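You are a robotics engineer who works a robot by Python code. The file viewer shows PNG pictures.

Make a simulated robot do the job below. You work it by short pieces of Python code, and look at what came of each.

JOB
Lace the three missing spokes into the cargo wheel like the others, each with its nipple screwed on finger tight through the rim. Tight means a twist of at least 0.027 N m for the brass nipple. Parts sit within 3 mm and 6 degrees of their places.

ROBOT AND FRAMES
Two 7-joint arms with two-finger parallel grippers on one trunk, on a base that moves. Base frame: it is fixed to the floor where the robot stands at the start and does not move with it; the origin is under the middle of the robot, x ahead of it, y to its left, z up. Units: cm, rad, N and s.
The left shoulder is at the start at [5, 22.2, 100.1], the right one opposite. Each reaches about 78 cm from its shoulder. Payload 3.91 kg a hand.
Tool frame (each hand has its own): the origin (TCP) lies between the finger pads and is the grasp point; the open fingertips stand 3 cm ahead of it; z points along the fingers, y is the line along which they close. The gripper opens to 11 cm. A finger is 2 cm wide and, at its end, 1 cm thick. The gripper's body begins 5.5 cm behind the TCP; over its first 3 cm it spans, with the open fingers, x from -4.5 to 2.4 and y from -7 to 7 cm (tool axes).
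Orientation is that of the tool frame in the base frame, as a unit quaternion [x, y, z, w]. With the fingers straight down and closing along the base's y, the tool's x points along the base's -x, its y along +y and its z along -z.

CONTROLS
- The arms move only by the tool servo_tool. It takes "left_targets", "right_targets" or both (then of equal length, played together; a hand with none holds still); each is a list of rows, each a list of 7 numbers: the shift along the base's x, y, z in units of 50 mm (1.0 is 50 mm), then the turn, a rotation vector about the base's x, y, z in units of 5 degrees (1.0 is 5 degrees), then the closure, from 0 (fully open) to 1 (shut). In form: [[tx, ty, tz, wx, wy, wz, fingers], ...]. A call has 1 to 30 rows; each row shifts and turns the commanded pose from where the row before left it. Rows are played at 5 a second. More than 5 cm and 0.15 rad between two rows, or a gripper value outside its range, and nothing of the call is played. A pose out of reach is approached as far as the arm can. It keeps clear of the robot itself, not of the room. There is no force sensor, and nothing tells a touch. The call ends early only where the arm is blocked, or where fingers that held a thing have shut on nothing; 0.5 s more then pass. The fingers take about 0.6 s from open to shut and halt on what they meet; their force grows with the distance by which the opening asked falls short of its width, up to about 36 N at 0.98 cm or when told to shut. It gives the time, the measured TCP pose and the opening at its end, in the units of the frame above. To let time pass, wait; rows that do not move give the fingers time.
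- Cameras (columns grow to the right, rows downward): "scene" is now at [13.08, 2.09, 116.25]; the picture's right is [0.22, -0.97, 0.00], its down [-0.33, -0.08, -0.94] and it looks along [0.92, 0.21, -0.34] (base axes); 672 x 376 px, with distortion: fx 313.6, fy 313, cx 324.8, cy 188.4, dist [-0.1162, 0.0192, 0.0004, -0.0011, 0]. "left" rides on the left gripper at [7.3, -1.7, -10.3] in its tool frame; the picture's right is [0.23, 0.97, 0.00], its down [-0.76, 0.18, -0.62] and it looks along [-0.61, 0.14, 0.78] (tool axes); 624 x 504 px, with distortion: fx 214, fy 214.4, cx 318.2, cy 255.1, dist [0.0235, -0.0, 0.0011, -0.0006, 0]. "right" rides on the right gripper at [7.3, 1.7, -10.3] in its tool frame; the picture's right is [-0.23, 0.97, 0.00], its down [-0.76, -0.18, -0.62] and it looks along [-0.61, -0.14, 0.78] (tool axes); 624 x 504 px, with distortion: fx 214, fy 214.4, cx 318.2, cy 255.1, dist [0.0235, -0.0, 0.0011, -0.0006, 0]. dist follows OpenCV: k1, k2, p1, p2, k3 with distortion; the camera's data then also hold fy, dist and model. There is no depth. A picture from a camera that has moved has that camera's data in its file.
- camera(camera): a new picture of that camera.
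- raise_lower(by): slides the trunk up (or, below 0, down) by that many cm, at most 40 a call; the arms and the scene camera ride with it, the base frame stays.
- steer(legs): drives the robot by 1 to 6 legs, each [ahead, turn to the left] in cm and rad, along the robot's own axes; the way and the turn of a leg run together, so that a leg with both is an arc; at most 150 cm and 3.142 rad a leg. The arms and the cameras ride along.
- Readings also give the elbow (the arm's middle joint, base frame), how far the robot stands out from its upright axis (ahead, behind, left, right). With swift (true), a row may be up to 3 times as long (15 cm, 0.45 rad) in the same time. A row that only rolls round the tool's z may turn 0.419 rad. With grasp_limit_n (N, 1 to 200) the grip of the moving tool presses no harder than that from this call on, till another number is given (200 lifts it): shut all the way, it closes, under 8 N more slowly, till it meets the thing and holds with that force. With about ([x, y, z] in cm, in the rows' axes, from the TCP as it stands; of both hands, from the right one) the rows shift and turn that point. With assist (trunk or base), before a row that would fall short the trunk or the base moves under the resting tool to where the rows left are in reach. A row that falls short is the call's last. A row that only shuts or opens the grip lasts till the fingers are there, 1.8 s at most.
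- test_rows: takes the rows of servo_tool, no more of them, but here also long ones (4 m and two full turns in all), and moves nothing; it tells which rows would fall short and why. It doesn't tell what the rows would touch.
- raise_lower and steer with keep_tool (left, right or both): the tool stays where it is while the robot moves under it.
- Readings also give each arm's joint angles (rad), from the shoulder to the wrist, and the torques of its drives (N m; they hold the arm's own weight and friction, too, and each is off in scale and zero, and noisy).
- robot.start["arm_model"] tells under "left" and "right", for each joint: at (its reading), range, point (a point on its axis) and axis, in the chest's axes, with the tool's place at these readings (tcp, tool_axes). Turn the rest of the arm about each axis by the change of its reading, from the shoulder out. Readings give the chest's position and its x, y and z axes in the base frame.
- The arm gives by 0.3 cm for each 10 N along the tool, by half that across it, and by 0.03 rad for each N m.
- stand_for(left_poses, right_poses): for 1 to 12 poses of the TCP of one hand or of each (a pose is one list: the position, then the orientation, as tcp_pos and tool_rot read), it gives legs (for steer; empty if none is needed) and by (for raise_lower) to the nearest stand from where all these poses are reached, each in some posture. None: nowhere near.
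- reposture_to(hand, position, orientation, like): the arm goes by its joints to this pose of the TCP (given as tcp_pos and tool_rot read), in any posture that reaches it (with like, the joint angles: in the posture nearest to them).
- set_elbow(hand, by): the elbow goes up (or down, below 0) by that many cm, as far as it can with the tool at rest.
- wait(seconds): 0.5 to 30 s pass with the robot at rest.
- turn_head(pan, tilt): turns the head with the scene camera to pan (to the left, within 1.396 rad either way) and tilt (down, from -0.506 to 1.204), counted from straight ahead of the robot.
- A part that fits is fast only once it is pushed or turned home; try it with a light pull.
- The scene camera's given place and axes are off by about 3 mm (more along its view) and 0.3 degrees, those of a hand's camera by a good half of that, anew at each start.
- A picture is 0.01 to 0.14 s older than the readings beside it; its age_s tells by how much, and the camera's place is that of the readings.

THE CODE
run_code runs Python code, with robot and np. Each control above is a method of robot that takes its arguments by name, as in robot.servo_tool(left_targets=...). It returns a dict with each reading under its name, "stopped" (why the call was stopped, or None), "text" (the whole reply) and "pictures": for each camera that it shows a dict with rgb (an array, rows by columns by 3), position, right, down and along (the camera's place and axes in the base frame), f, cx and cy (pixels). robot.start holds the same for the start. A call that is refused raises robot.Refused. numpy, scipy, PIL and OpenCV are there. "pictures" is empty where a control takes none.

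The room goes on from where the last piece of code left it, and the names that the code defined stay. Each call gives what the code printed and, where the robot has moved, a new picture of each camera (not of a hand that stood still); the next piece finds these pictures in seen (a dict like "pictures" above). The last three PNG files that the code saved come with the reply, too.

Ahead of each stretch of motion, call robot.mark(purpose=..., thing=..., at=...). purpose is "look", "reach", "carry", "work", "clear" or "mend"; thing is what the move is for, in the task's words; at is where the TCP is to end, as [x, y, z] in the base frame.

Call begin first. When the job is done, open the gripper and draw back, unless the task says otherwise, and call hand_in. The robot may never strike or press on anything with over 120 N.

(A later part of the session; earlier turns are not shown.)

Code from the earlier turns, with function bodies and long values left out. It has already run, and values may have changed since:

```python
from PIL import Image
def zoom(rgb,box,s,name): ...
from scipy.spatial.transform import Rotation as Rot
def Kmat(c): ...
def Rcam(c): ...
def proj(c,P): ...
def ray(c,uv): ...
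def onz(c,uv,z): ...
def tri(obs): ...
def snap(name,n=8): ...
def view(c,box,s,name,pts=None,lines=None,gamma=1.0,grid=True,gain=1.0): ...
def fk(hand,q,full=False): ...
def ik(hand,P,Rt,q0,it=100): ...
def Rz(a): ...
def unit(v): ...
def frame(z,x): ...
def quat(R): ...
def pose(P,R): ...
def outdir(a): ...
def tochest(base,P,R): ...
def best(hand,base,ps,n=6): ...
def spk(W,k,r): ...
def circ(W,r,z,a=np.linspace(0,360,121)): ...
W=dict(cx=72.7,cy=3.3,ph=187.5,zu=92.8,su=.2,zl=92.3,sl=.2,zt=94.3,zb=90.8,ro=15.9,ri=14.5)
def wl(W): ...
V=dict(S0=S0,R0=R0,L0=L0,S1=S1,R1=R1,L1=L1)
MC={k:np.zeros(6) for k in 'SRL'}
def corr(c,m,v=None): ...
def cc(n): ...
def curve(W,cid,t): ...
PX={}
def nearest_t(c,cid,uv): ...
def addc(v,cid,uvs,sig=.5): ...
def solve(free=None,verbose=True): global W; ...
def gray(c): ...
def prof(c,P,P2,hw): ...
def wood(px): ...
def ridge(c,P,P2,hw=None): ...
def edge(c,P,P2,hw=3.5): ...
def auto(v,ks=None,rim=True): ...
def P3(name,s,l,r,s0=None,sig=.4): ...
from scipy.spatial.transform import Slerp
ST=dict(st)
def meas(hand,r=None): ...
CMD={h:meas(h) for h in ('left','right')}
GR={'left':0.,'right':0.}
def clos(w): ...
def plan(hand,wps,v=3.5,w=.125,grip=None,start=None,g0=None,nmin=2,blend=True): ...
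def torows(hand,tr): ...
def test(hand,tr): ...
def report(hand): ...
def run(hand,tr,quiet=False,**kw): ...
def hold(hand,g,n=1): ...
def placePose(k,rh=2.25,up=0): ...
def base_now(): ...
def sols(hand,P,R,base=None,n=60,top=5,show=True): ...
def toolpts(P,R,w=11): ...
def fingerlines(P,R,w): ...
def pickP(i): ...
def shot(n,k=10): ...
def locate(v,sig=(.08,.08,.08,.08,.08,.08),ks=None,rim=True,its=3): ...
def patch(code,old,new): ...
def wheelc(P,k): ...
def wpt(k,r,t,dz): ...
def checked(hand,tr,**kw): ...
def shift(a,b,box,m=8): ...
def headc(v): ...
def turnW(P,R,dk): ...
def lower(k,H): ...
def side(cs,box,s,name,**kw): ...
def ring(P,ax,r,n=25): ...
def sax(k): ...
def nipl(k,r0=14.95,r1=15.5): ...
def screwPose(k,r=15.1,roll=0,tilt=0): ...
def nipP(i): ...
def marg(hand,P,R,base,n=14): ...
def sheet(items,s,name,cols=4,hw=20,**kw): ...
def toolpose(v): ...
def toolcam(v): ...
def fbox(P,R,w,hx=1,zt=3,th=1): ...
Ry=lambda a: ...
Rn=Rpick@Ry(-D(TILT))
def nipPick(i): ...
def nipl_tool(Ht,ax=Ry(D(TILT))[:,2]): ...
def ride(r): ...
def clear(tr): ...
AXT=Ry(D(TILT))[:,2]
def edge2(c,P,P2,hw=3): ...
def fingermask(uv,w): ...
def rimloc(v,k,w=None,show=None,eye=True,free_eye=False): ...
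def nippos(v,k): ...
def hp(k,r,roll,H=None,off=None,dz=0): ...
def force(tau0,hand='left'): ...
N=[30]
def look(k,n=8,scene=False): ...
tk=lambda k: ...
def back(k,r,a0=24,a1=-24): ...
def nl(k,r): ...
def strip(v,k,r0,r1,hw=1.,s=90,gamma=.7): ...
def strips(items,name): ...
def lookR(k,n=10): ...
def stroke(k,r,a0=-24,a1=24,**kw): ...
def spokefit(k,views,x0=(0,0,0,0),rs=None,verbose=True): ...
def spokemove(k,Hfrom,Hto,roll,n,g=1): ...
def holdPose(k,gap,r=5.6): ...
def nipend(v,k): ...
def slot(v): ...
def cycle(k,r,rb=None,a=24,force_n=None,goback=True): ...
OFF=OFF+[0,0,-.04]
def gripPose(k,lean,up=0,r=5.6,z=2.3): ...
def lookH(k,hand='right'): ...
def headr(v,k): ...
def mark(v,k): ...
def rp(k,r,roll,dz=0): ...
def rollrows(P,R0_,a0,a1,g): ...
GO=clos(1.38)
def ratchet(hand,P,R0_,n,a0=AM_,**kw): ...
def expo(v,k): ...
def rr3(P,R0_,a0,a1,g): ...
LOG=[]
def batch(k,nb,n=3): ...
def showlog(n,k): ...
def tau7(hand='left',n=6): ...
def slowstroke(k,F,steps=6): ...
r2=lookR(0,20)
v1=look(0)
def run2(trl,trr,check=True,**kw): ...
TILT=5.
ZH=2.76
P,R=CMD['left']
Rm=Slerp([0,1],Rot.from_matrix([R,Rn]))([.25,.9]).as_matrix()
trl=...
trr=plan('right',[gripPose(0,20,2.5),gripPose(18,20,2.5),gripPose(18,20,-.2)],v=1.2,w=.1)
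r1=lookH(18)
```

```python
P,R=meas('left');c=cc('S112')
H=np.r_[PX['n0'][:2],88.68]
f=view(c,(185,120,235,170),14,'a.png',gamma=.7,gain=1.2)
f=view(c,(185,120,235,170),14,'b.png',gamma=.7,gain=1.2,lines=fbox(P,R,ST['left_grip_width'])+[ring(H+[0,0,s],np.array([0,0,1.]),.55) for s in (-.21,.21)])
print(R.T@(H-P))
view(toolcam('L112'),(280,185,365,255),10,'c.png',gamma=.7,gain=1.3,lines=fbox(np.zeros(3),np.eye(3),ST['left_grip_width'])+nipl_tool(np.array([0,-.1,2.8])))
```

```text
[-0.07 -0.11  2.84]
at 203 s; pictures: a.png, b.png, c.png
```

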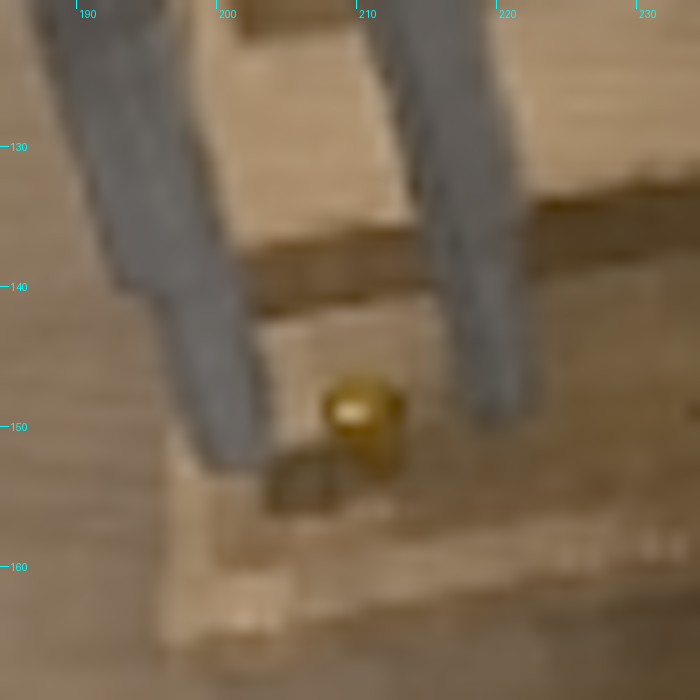

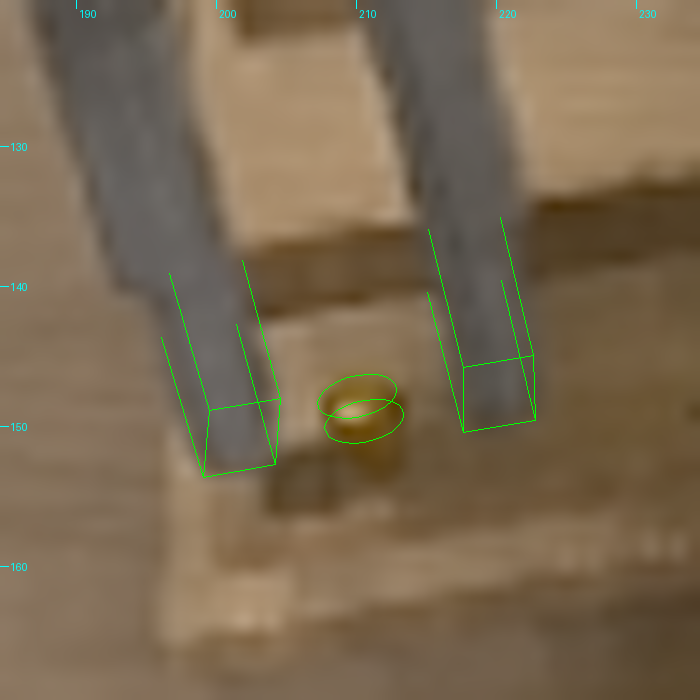

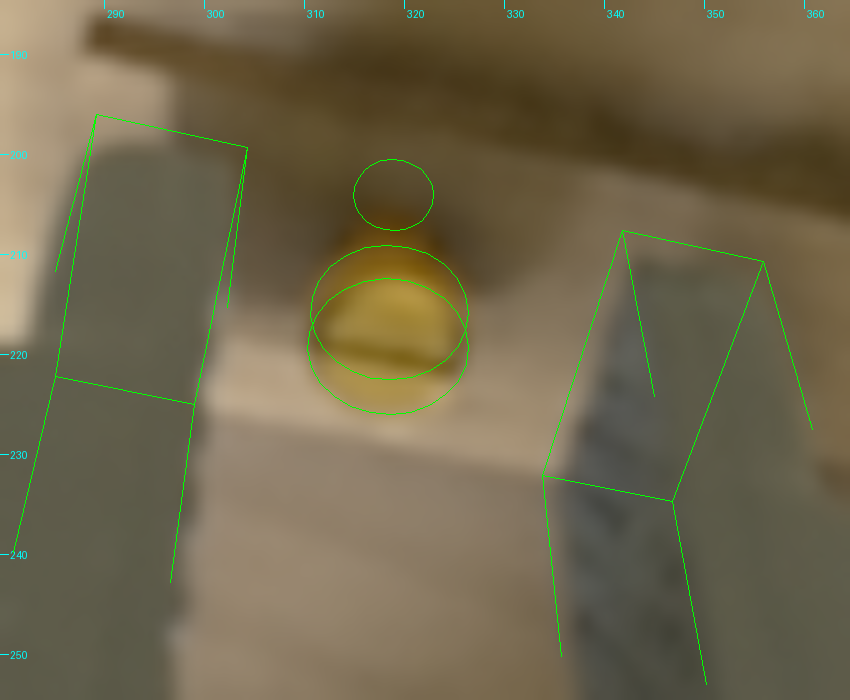

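```python
P,R=CMD['left'];P1=P+R@np.array([-.02,-.1,.15])
robot.mark(purpose='reach',thing='second nipple',at=P1.tolist())
run('left',[(P1,R,clos(1.8)),(P1,R,1.)],grasp_limit_n=14)
shot('L113');N[0]=114
view(toolcam('L113'),(280,185,365,255),10,'c.png',gamma=.7,gain=1.5,lines=nipl_tool(np.array([0,0,2.65])))
view(toolcam('L113'),(280,185,365,255),10,'b.png',gamma=.7,gain=1.5)
Pe,Re=screwPose(18,18.0,0,TILT);print(Pe,Re)
up=[(P1+[0,0,z],R,1.) for z in (.4,1.2,3,5.5)]
Rm=Slerp([0,1],Rot.from_matrix([R,Re]))
tr=up+plan('left',[(P1+[-2,-3,8.5],Rm(.15).as_matrix()),(np.array([53.5,22,99.]),Rm(.7).as_matrix()),(Pe,Re)],start=up[-1][:2])
print(clear(tr).round(1).T);test('left',tr)
```

```text
left t 204.4 pos [64.45 36.78 91.33] err [ 0.07 -0.16  0.05] rot err [-0.29 -0.09 -0.19] grip 0.96 
  q [1.775, 0.663, -2.072, 0.841, 2.002, -1.477, -2.512] tau [14.46, -1.42, 3.84, -2.47, 0.01, -0.02, 0.01] elbow [37.41, 39.05, 114.05] chest [7.94, -0.06, 110.2]
L113 cam in tool [  7.32  -1.79 -10.34]
[53.28 13.92 92.57] [[-0.05 -0.47  0.88]
 [ 0.03 -0.88 -0.47]
 [ 1.    0.    0.06]]
[[ 1.   1.8  3.6  6.1  6.7  7.9  8.8  9.2  9.3  9.4  9.6  9.9 10.  10.1 10.2  9.8  8.   6.   4.2  2.7  1.7]
 [14.2 14.6 15.  15.8 15.5 15.1 14.7 13.9 13.  12.1 11.3 10.6 10.1  9.7  9.4  8.8  7.5  6.   4.5  3.5  3.1]
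 [11.9 12.1 12.7 13.9 13.9 14.2 13.5 12.5 11.5 10.6  9.7  8.9  8.3  7.6  6.8  5.8  4.4  3.   1.9  1.1  0.6]]
TEST every row is in reach
at 204 s; pictures: scene, left, c.png, b.png
```

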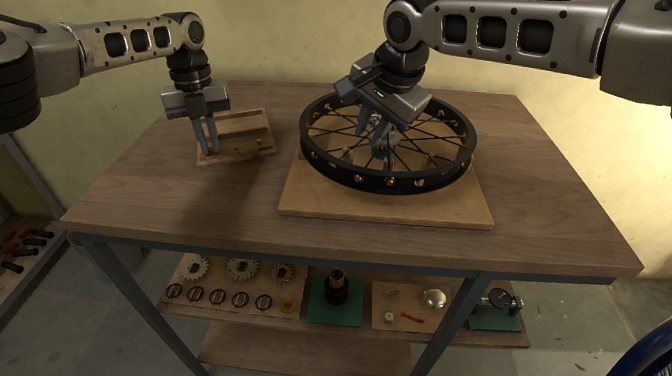

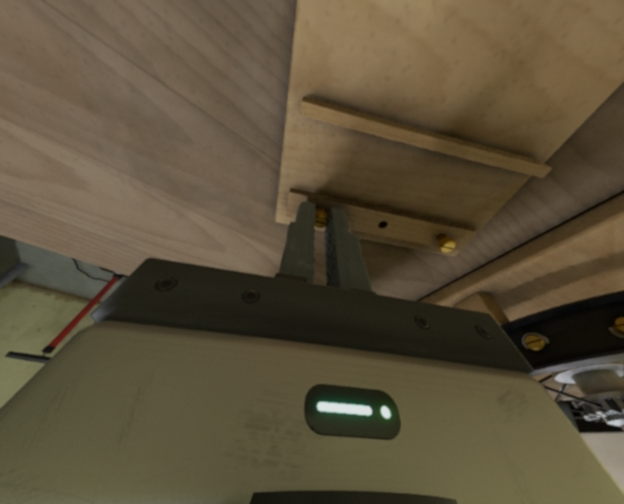

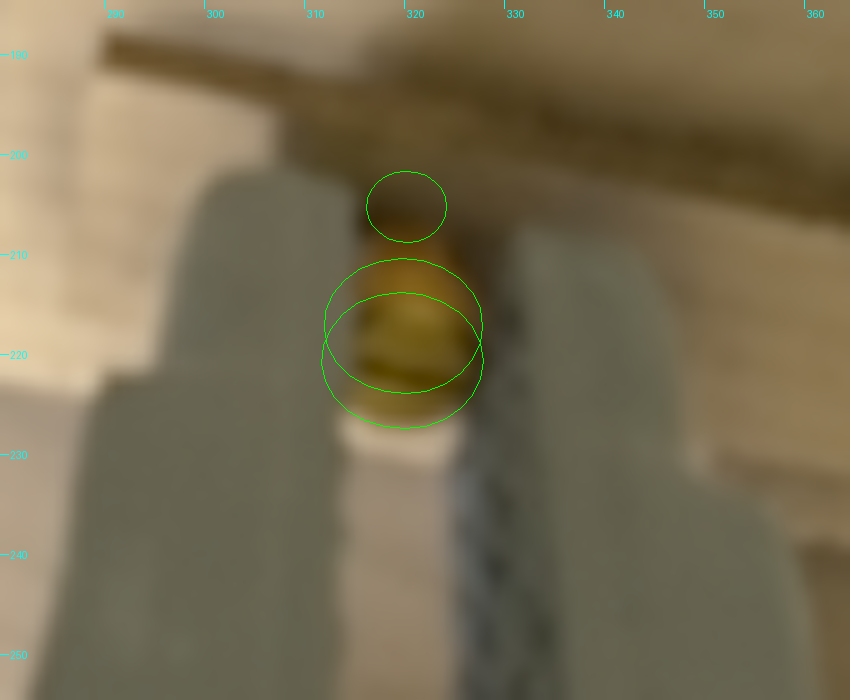

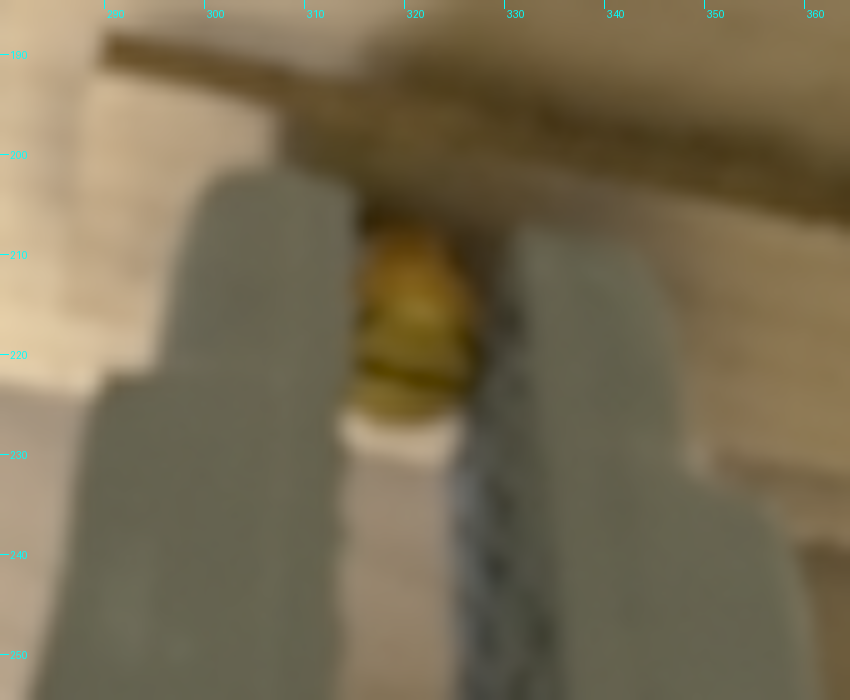

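```python
Ht=np.array([0.,0.,2.67])
tips=np.array([P+R@(Ht+1.8*AXT) for P,R,_ in tr]);print(np.c_[np.hypot(tips[:,0]-W['cx'],tips[:,1]-W['cy']),tips[:,2]].T.round(1))
assert np.hypot(tips[:,0]-W['cx'],tips[:,1]-W['cy']).min()>16.3
robot.mark(purpose='carry',thing='second nipple',at=screwPose(18,15.1,0,TILT)[0].tolist())
checked('left',tr)
shot('L114');V['S114']=snap('scene',8);N[0]=115
nippos('L114',18);rimloc('L114',18,show=True)
P,R=meas('left');print('by reading',wheelc(P+R@Ht,18),wheelc(P+R@(Ht+1.75*AXT),18))
view(toolcam('L114'),(280,165,365,245),9,'a.png',gamma=.7,gain=1.5,lines=nipl_tool(Ht))
view(toolcam('L114'),(280,165,365,245),9,'b.png',gamma=.7,gain=1.5)
```

```text
[[33.7 33.7 33.7 33.7 33.1 32.1 31.  29.8 28.6 27.4 26.3 25.2 24.2 23.3 22.4 21.4 20.1 18.9 17.8 17.  16.5]
 [87.2 88.  89.8 92.3 93.  94.1 95.1 95.5 95.6 95.7 95.9 96.2 96.4 96.7 96.9 96.8 96.  95.1 94.3 93.6 93. ]]
left t 209.0 pos [53.3  13.83 92.57] err [ 0.02 -0.09 -0.  ] rot err [-0.26 -0.21 -0.06] grip 0.96 
  q [1.332, 1.035, -2.075, 2.197, -1.016, -0.974, -0.932] tau [8.74, 0.97, 5.11, 2.12, -0.63, -0.59, -0.01] elbow [29.1, 46.98, 105.25] chest [7.95, -0.07, 110.23]
L114 cam in tool [  7.14  -1.67 -10.36]
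L114 head [18.3   0.14  0.13] tip [16.57  0.14  0.14]
L114 191 med 0.18 [-0.02 -0.17 -0.07 -0.19  0.14 -0.05] sd [0.02 0.01 0.03 0.03 0.05 0.04] eye [-0.45 -0.4  -0.19 -0.12 -0.35 -0.42 -0.41 -0.37 -0.32 -0.34 -0.38 -0.48 -0.47 -0.38 -0.26 -0.    0.21  0.14 -0.15]
by reading [18.27  0.07  0.03] [16.54  0.07  0.04]
at 209 s; pictures: scene, left, a.png, b.png
```

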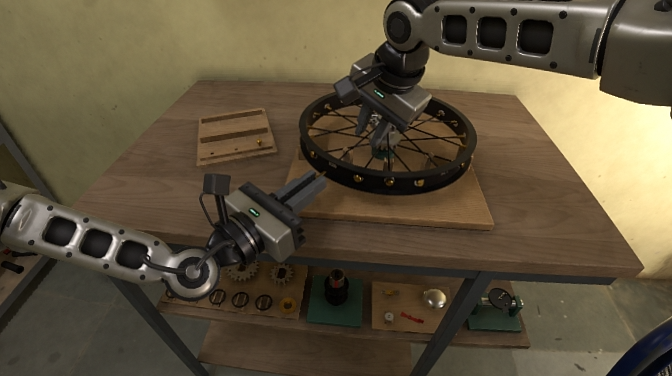

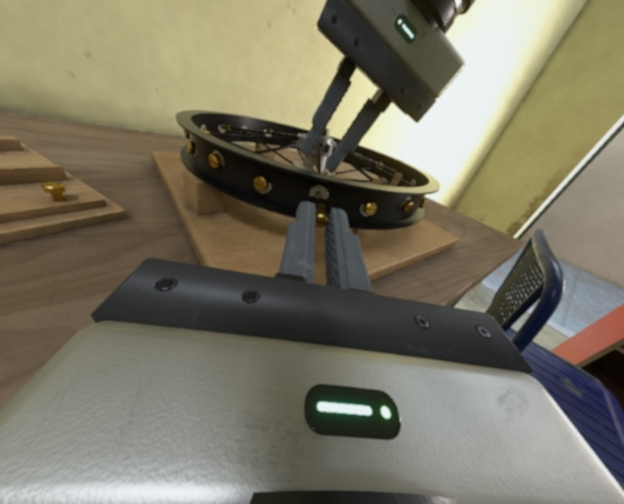

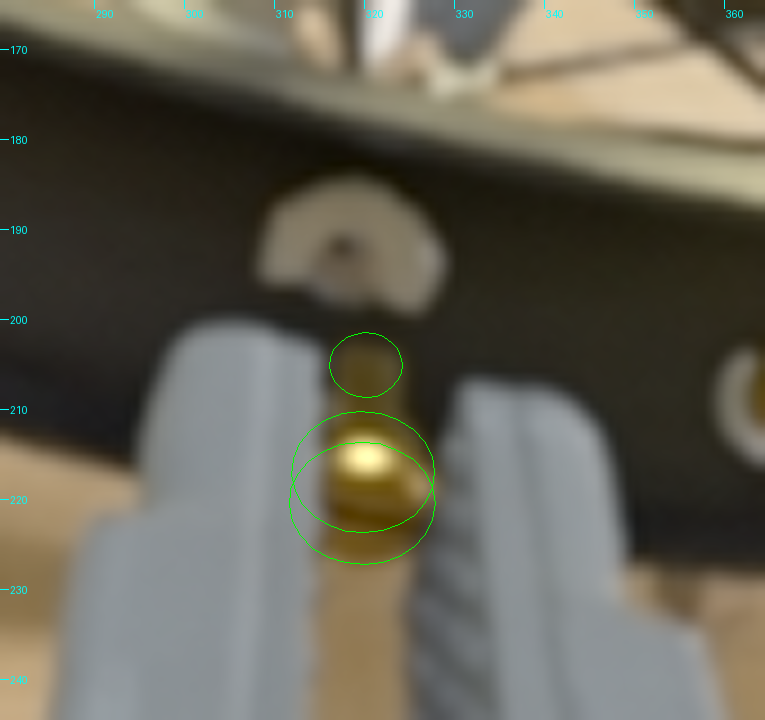

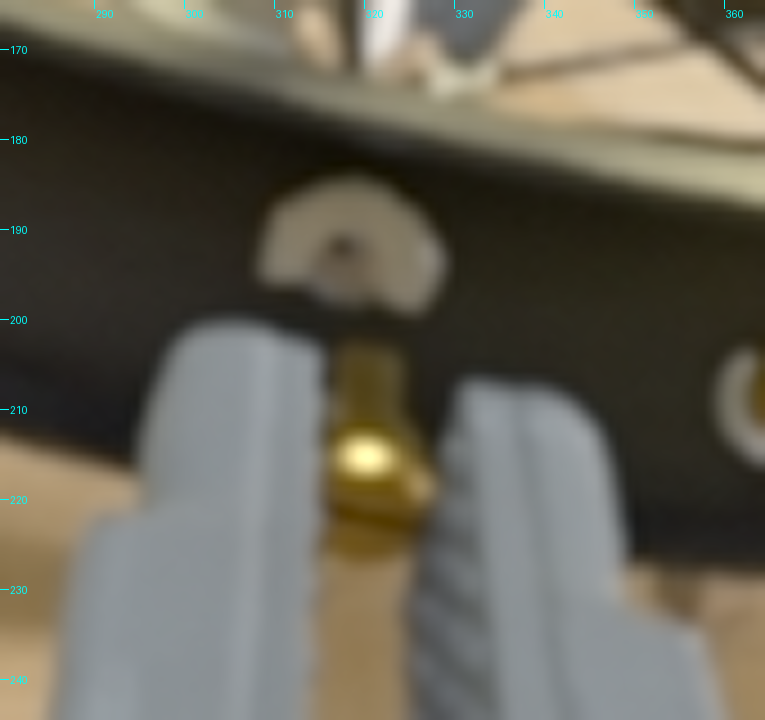

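```python
P,R=toolpose('L114');c=cc('S114')
L=[P+np.array(l)@R.T for l in nipl_tool(Ht)]
uv=proj(c,P+R@Ht)[0];box=(uv[0]-25,uv[1]-22,uv[0]+25,uv[1]+18)
locate('S114',sig=(.2,.2,.2,.1,.1,.1));c=cc('S114')
view(c,box,14,'a.png',gamma=.7,gain=1.4,lines=L+fbox(P,R,.96)+[ring(spk(W,18,14.85)[0],sax(18),.38)])
view(c,box,14,'b.png',gamma=.7,gain=1.4)
r1=lookR(18)
spokefit(18,[r1,'S114'])
strips([(r1,18),('S114',18),(r1,0)],'c.png')
```

```text
S114 149 med 0.1 [-0.02  0.07  0.03  0.07  0.    0.  ] sd [0.08 0.06 0.07 0.07 0.07 0.06]
R115 nipple end 13.213 head 0.000
['R115', 'S114'] head t,dz [-0.06 -0.06] at nipple end t,dz [0.01 0.14] med 0.17
at 209 s; pictures: a.png, b.png, c.png
```

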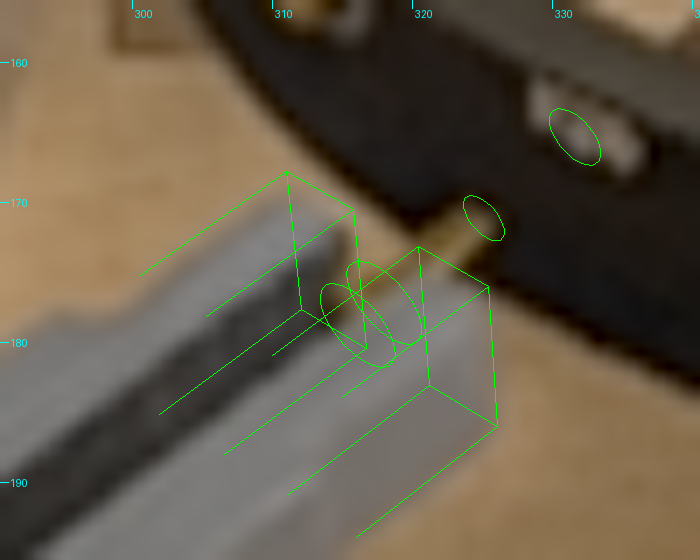

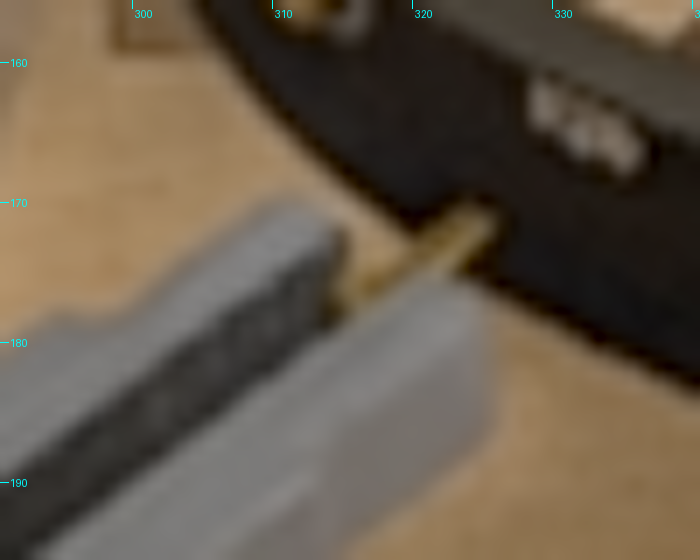

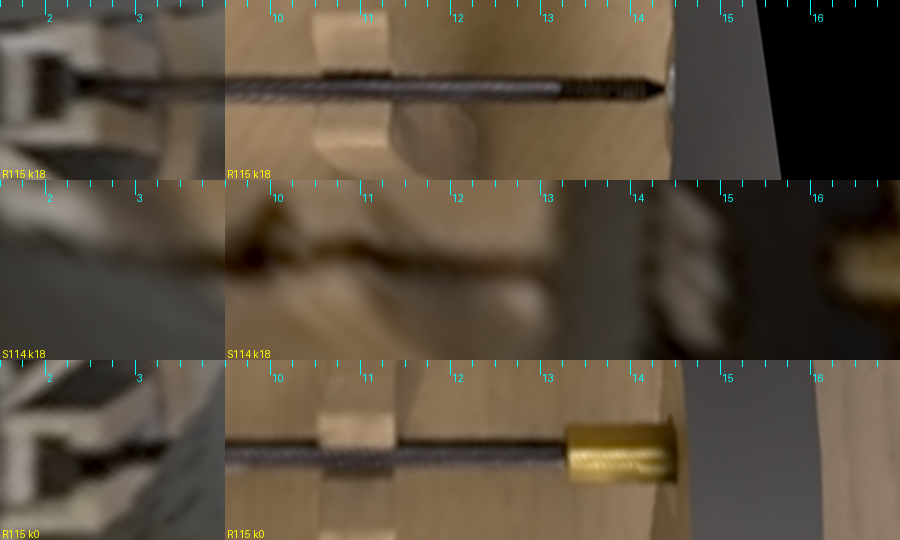

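```python
def setOFF(v):
    global OFF
    P,R=toolpose(v);OFF=CMD['left'][0]+CMD['left'][1]@Ht-(P+R@Ht);print('OFF',OFF)
setOFF('L114')
TAU0=np.array(ST['left_joint torques'])
run('left',[(*hp(18,r,0),1.) for r in (17.9,17.3,16.9)])
v=look(18,scene=True);nippos(v,18)
view(toolcam(v),(280,165,365,245),9,'b.png',gamma=.7,gain=1.5)
view(cc('S'+v[1:]),box,14,'a.png',gamma=.7,gain=1.4)
```

```text
OFF [ 0.04  0.13 -0.11]
left t 209.9 pos [54.69 13.31 92.67] err [ 0.12 -0.07  0.02] rot err [-0.1  -0.25 -0.22] grip 0.96 
  q [1.367, 1.0, -2.079, 2.161, -0.983, -0.962, -0.92] tau [8.5, 0.88, 4.97, 1.98, -0.59, -0.65, -0.01] elbow [30.12, 46.37, 105.7] chest [8.11, -0.03, 110.07]
L116 grip point [16.85 -0.12  0.09] cmd [16.9  0.   0. ] F tool [0.17 0.27 0.17] tau7 -0.01 w 0.96
L116 head [16.85 -0.12  0.09] tip [15.12 -0.11  0.09]
at 210 s; pictures: scene, left, b.png, a.png
```

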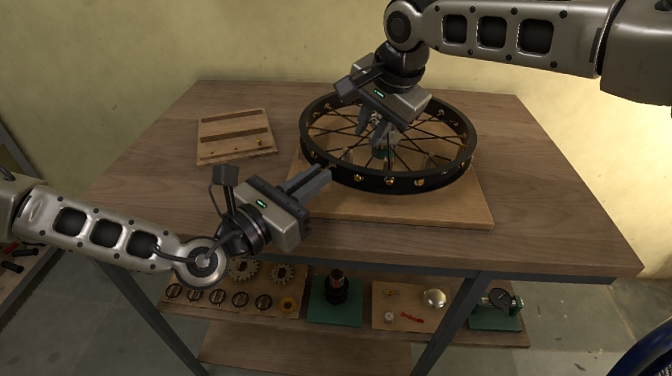

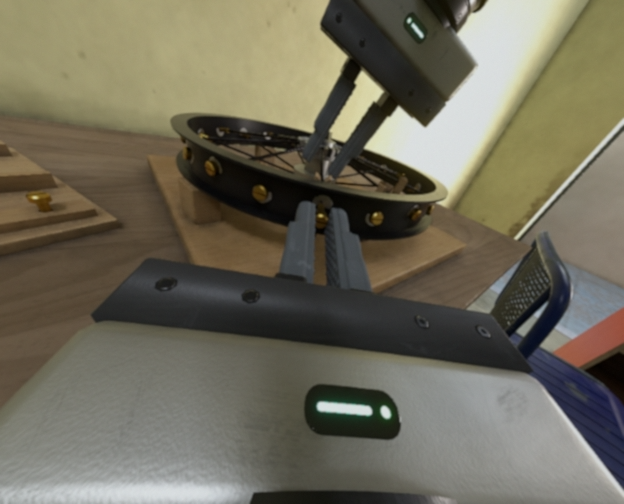

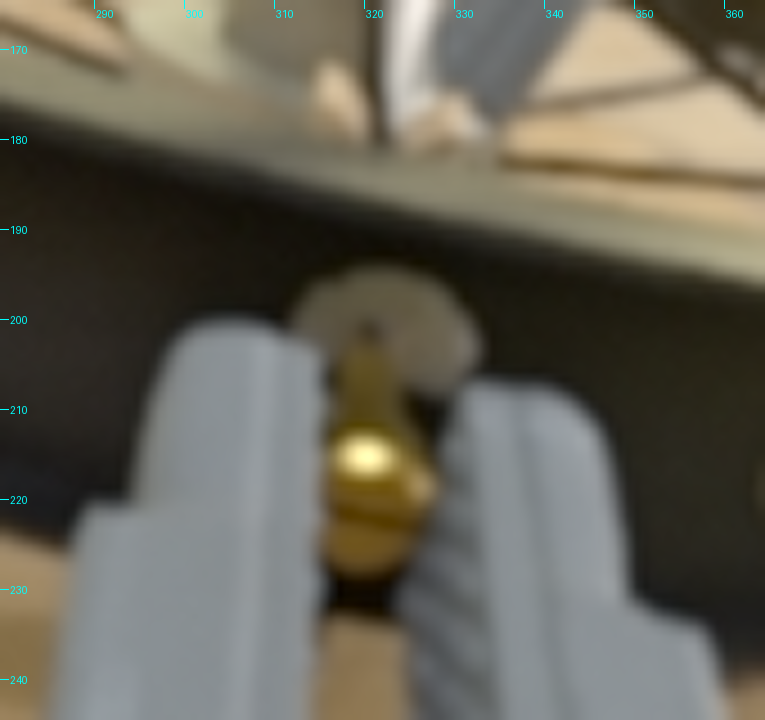

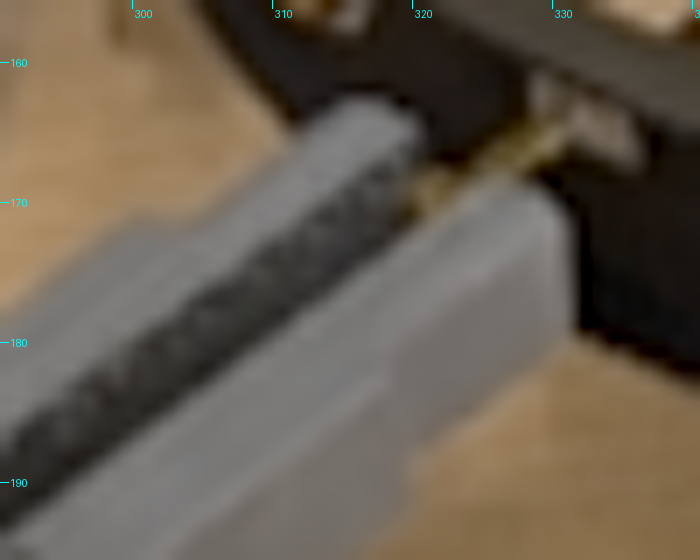

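```python
O0=OFF.copy();setOFF(v);OFF=O0+.85*(OFF-O0)
run('left',[(*hp(18,r,0),1.) for r in (16.82,16.7,16.45,16.25)])
v=look(18,scene=True);nippos(v,18);r1=lookR(18)
view(toolcam(v),(280,165,365,245),9,'b.png',gamma=.7,gain=1.5)
strips([('R115',18),(r1,18)],'c.png')
```

```text
OFF [-0.07  0.05 -0.21]
left t 210.9 pos [55.17 13.05 92.66] err [0.11 0.05 0.  ] rot err [-0.18 -0.23 -0.14] grip 0.96 
  q [1.365, 0.983, -2.07, 2.149, -0.969, -0.962, -0.925] tau [9.69, 0.85, 5.16, 2.13, -0.58, -0.66, -0.02] elbow [30.69, 46.11, 105.49] chest [8.1, -0.03, 110.09]
L117 grip point [16.34  0.06  0.  ] cmd [16.25  0.    0.  ] F tool [-0.29  0.16 -0.96] tau7 -0.02 w 0.96
L117 head [16.34  0.06  0.  ] tip [14.61  0.07  0.01]
R118 nipple end 13.213 head 0.000
at 211 s; pictures: scene, left, b.png, c.png
```

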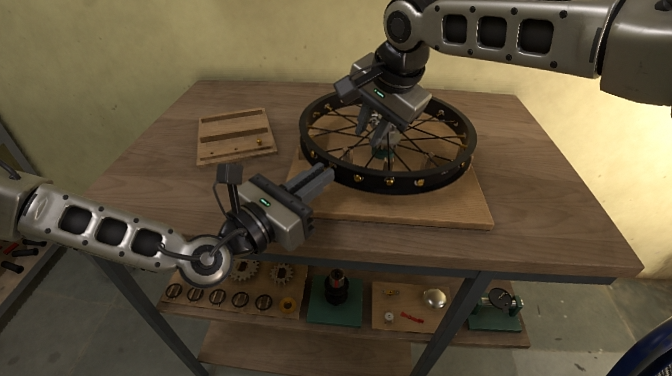

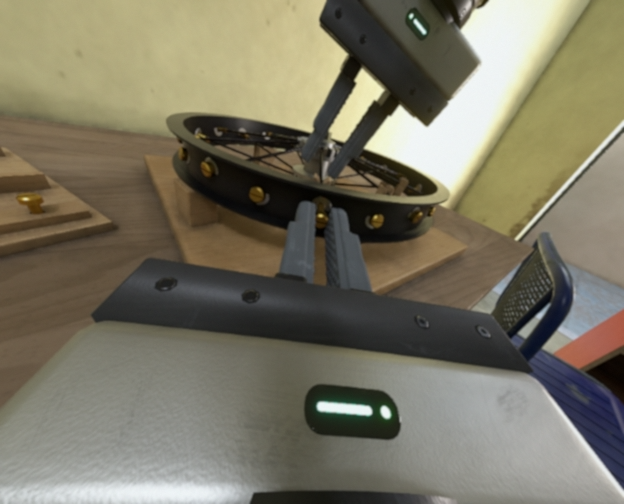

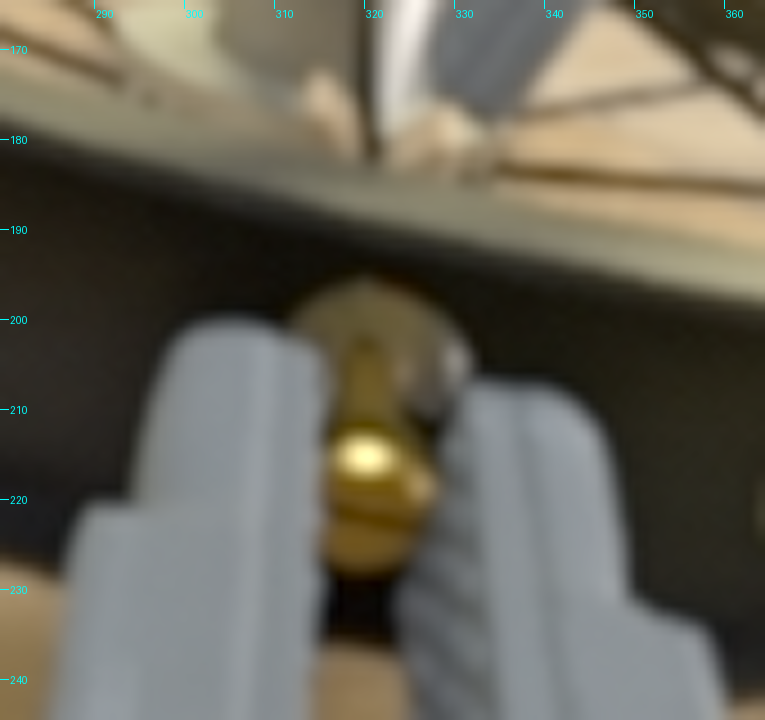

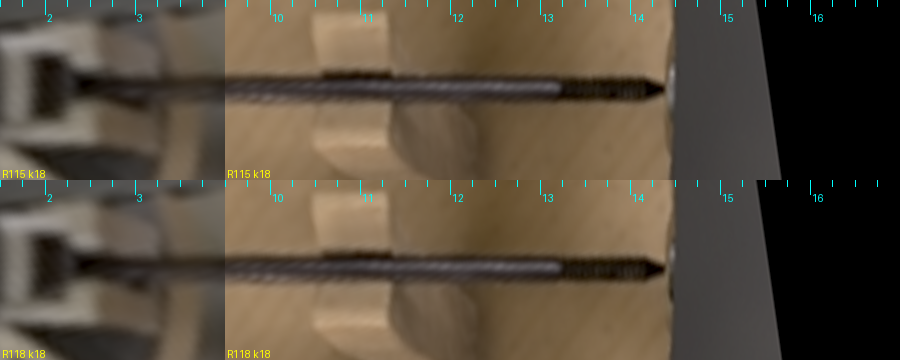

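```python
O0=OFF.copy();setOFF(v);OFF=O0+.6*(OFF-O0)
run('left',[(*hp(18,r,a),1.) for r,a in ((16.15,0),(16.0,-1),(15.85,-4))])
v=look(18,scene=True);nippos(v,18);r2=lookR(18)
view(toolcam(v),(280,165,365,245),9,'b.png',gamma=.7,gain=1.5)
strips([(r1,18),(r2,18)],'c.png')
```

```text
OFF [ 0.06  0.08 -0.19]
left t 211.9 pos [55.55 12.83 92.76] err [ 0.07 -0.01  0.04] rot err [-0.08 -0.34 -0.19] grip 0.96 
  q [1.356, 0.977, -2.049, 2.133, -0.967, -0.944, -0.859] tau [8.87, 1.47, 5.56, 1.86, -0.73, -0.52, 0.04] elbow [30.63, 45.91, 105.3] chest [8.1, -0.02, 110.09]
L119 grip point [15.82  0.01 -0.01] cmd [15.85 -0.    0.  ] F tool [-0.16  0.04 -0.99] tau7 0.04 w 0.96
L119 head [15.82  0.01 -0.01] tip [14.09  0.02 -0.  ]
R120 nipple end 13.219 head 0.000
at 212 s; pictures: scene, left, b.png, c.png
```

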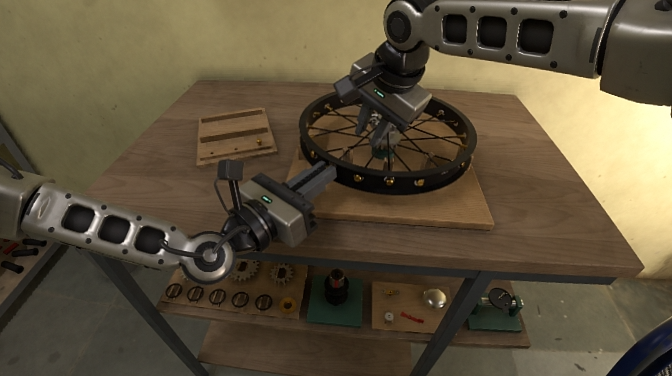

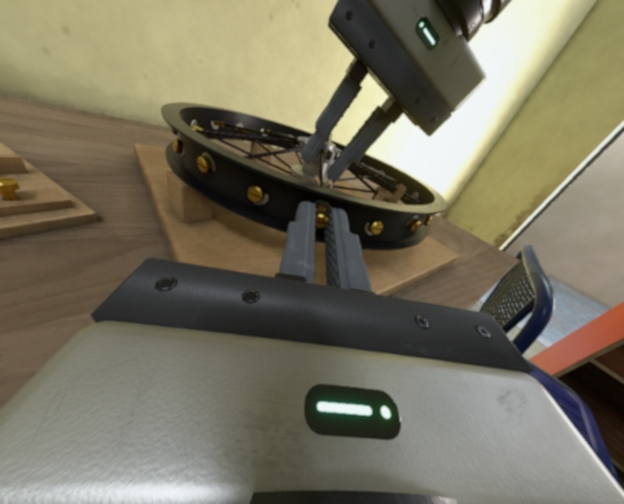

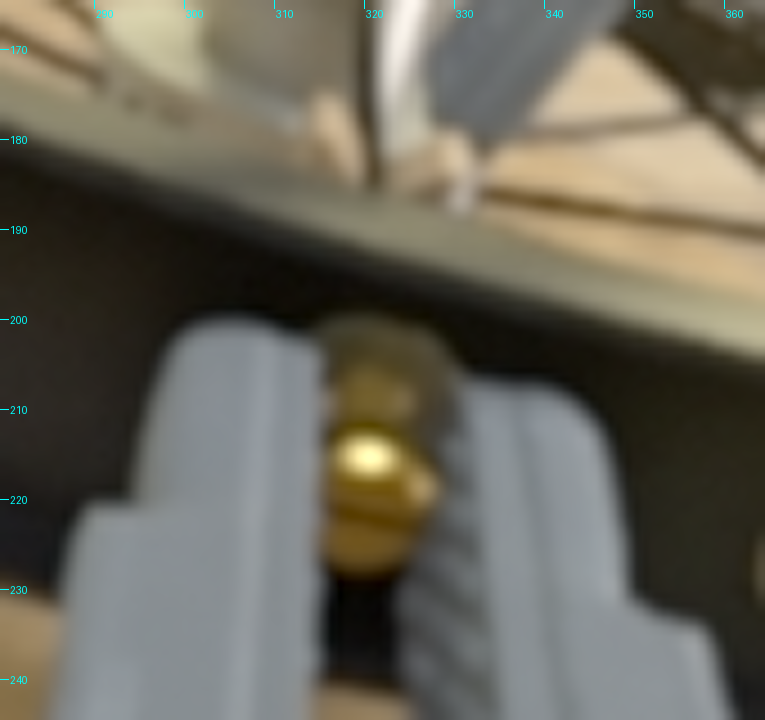

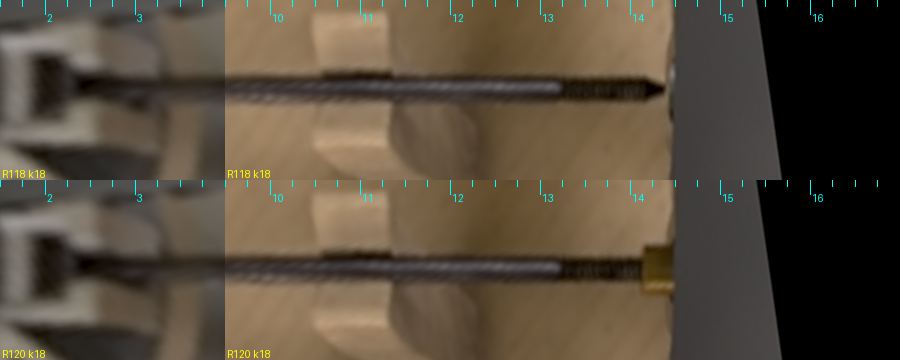

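```python
print([k for k in V if k[0]=='R'][-30:])
Rm_=meas('right')[1];RCTR=Rm_.T@Rcam(corr(V['R112'],MC['R'])).T;print(RCTR)
def spoke_in_toolR(v,k,PC=np.array([7.25,1.55,-10.33])):
    c=cc(v);R=Rcam(c).T@RCTR.T;P=c['position']-R@PC;return (spk(W,k,[4.6,5.6,6.6])-P)@R
for v_ in [l[1] for l in LOG[-3:]]: print(v_,spoke_in_toolR(v_,0).tolist())
for v_ in ('R115','R118','R120'): print(v_,spoke_in_toolR(v_,18).round(3).tolist())
side([cc(LOG[-1][1]),cc('R120')],(270,150,370,300),6,'a.png',gamma=.7)
```

```text
['R48', 'R51', 'R53', 'R56', 'R59', 'R62', 'R63', 'R64', 'R67', 'R70', 'R73', 'R76', 'R79', 'R81', 'R83', 'R85', 'R87', 'R89', 'R90', 'R92', 'R94', 'R96', 'R105', 'R107', 'R108', 'R111', 'R112', 'R115', 'R118', 'R120']
[[-0.22 -0.76 -0.61]
 [ 0.97 -0.17 -0.14]
 [ 0.   -0.63  0.78]]
R92 [[-1.27950580110557, -0.09161475439817796, 2.345359770300561], [-0.26844410570509963, -0.09552750290708172, 2.3482446356969566], [0.7426175896953569, -0.0994402514159876, 2.351129501093354]]
R94 [[-1.2803954352451639, -0.08368713043991584, 2.3482886621936876], [-0.26934186800540943, -0.08667564435443355, 2.3538687080423846], [0.741711699234331, -0.08966415826895326, 2.3594487538910833]]
R96 [[-1.2816050896871602, -0.10778981399461605, 2.345108296047376], [-0.27054680813993714, -0.11013520805592734, 2.3501117345447087], [0.740511473407272, -0.11248060211724084, 2.3551151730420425]]
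R115 [[-1.067, -0.052, 2.172], [-0.056, -0.056, 2.176], [0.955, -0.061, 2.181]]
R118 [[-1.07, -0.048, 2.179], [-0.059, -0.052, 2.183], [0.952, -0.057, 2.188]]
R120 [[-1.072, -0.051, 2.173], [-0.061, -0.055, 2.177], [0.95, -0.06, 2.182]]
at 212 s; pictures: a.png
```

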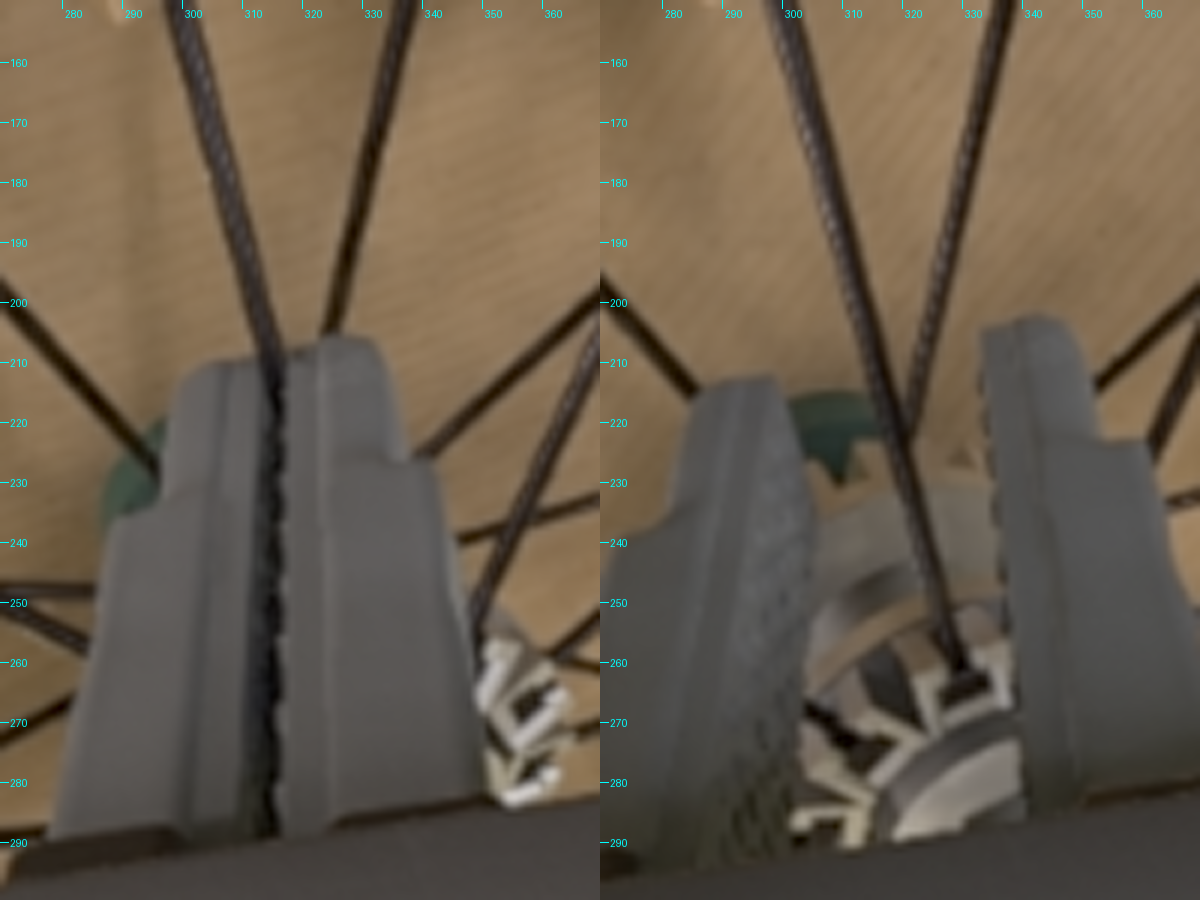

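```python
robot.mark(purpose='work',thing='second nipple',at=hp(18,15.3,0)[0].tolist())
TAUR0=np.array(ST['right_joint torques'])
trl=[(*hp(18,r,a),1.) for r,a in ((15.75,-9),(15.65,-15),(15.56,-20),(15.5,-24))]
run2(trl,hold('right',clos(1.2))+hold('right',clos(.5))+hold('right',1.,2))
v=look(18,scene=True);nippos(v,18);r3=lookR(18);print(expo(r3,18),force(TAUR0,'right'))
view(toolcam(v),(280,165,365,245),9,'b.png',gamma=.7,gain=1.5)
strips([(r2,18),(r3,18)],'c.png')
```

```text
left t 213.1 pos [55.95 12.74 92.67] err [ 0.12  0.   -0.09] rot err [-0.18 -0.11 -0.22] grip 0.96 
  q [1.323, 0.99, -2.0, 2.108, -1.011, -0.883, -0.478] tau [9.31, 1.8, 5.3, 1.89, -0.33, -0.52, -0.04] elbow [30.21, 45.91, 104.89] chest [8.09, -0.02, 110.08]
right t 213.1 pos [66.2   6.13 96.74] err [-0.05 -0.02  0.18] rot err [ 0.15  0.18 -0.01] grip 0.16 
  q [1.868, -0.026, -1.981, 0.974, 1.972, -1.044, 1.393] tau [14.37, 1.48, 4.53, -2.36, -0.13, 0.13, 0.02] elbow [41.56, -19.55, 117.89] chest [8.09, -0.02, 110.08]
L121 grip point [15.44 -0.02 -0.04] cmd [15.5 -0.   0. ] F tool [ 0.34  0.96 -1.09] tau7 -0.04 w 0.96
L121 head [15.44 -0.02 -0.04] tip [13.71 -0.01 -0.03]
R122 nipple end 13.769 head 0.000
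(np.float64(13.14), np.float64(13.769)) [-0.19  0.49  0.27]
at 213 s; pictures: scene, right, left, b.png, c.png
```

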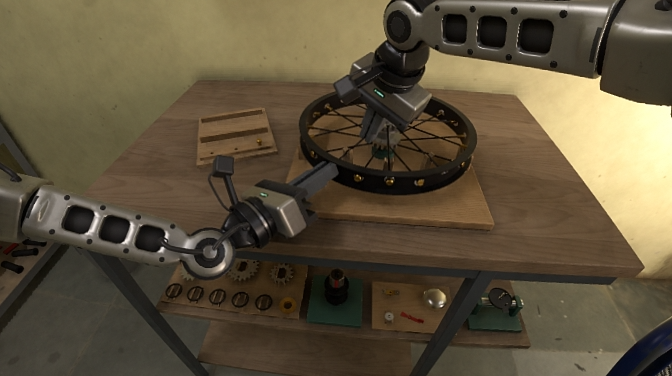

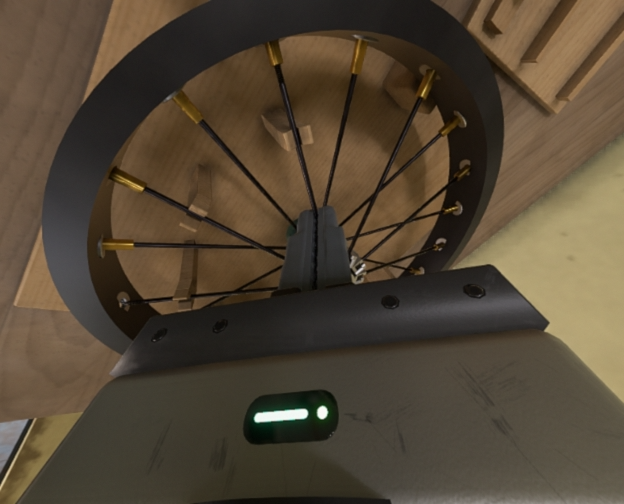

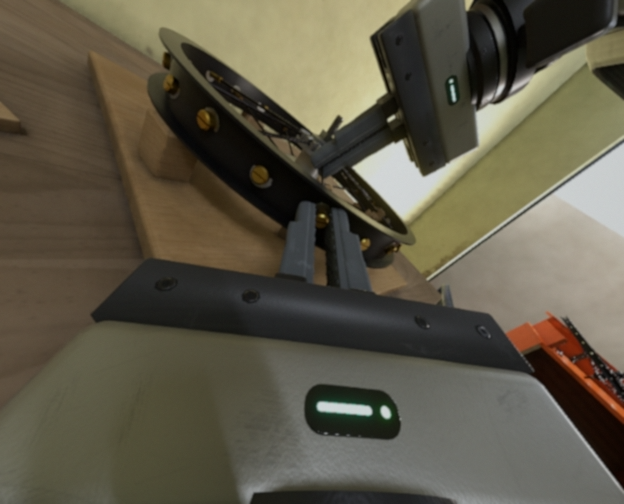

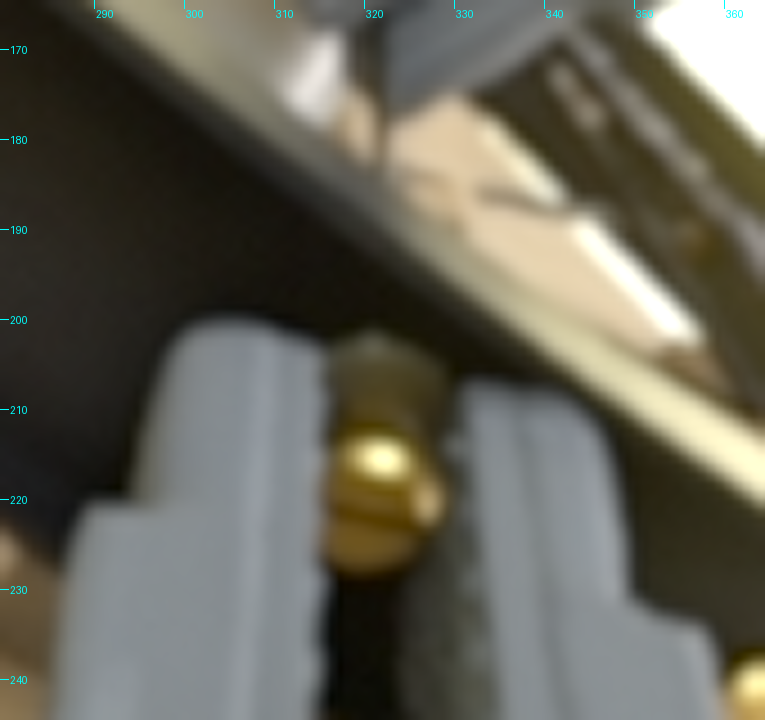

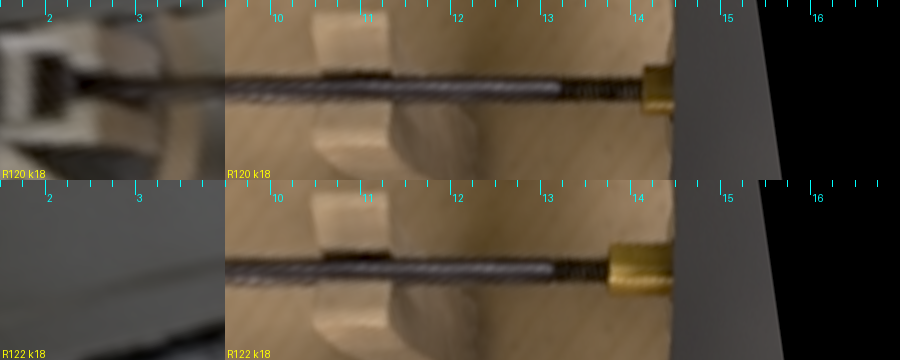

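```python
print(spoke_in_toolR(r3,18).round(3).tolist())
Pr,Rr=CMD['right'];Pr2=Pr+.1*Rr[:,0]
run2([(*hp(18,r,-24),1.) for r in (15.38,15.28,15.21)],[(Pr+(Pr2-Pr)*f,Rr,1.) for f in (.5,1,1)])
v=look(18,scene=True);nippos(v,18);r4=lookR(18);print(expo(r4,18),force(TAUR0,'right'),spoke_in_toolR(r4,18)[1],slot(v))
side([toolcam('L121'),toolcam(v)],(295,190,345,240),12,'b.png',gamma=.7,gain=1.5)
Image.fromarray(np.vstack([strip(x,k_,12.2,14.8,hw=.36,s=200,gamma=.5)[0] for x,k_ in ((r2,18),(r3,18),(r4,18),('R96',0))])).save('c.png')
for l in LOG: print(l[1],expo(l[1],0),end=' ')
```

```text
[[-1.085, -0.071, 2.19], [-0.074, -0.075, 2.195], [0.937, -0.08, 2.199]]
left t 213.9 pos [56.1  12.48 92.87] err [ 0.01 -0.12  0.07] rot err [-0.14  0.01 -0.41] grip 0.96 
  q [1.326, 0.986, -1.997, 2.103, -1.004, -0.874, -0.478] tau [9.32, 1.24, 5.98, 0.53, -0.43, -0.9, 0.07] elbow [30.45, 45.97, 104.76] chest [8.1, -0.01, 110.08]
right t 213.9 pos [66.01  6.1  96.75] err [-0.15 -0.1   0.21] rot err [ 0.25  0.06 -0.12] grip 0.16 
  q [1.869, -0.024, -1.983, 0.981, 1.97, -1.038, 1.4] tau [14.14, 1.68, 4.08, -2.16, -0.13, -0.26, -0.11] elbow [41.78, -19.59, 117.68] chest [8.1, -0.01, 110.08]
L123 grip point [15.17 -0.05  0.02] cmd [15.21  0.    0.  ] F tool [-0.52  2.14 -4.87] tau7 0.07 w 0.96
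L123 head [15.17 -0.05  0.02] tip [13.44 -0.04  0.02]
R124 nipple end 13.493 head 0.000
(np.float64(13.22), np.float64(13.493)) [-0.55  2.24  0.74] [-0.15 -0.09  2.21] (np.float64(9.0), np.float64(-0.08), np.float64(5.5))
R81 (np.float64(13.16), np.float64(13.328)) R83 (np.float64(13.18), np.float64(13.332)) R85 (np.float64(13.16), np.float64(13.299)) R87 (np.float64(13.15), np.float64(13.262)) R89 (np.float64(13.14), np.float64(13.239)) R92 (np.float64(13.21), np.float64(13.304)) R94 (np.float64(13.2), np.float64(13.282)) R96 (np.float64(13.2), np.float64(13.276))
at 214 s; pictures: scene, b.png, c.png
```

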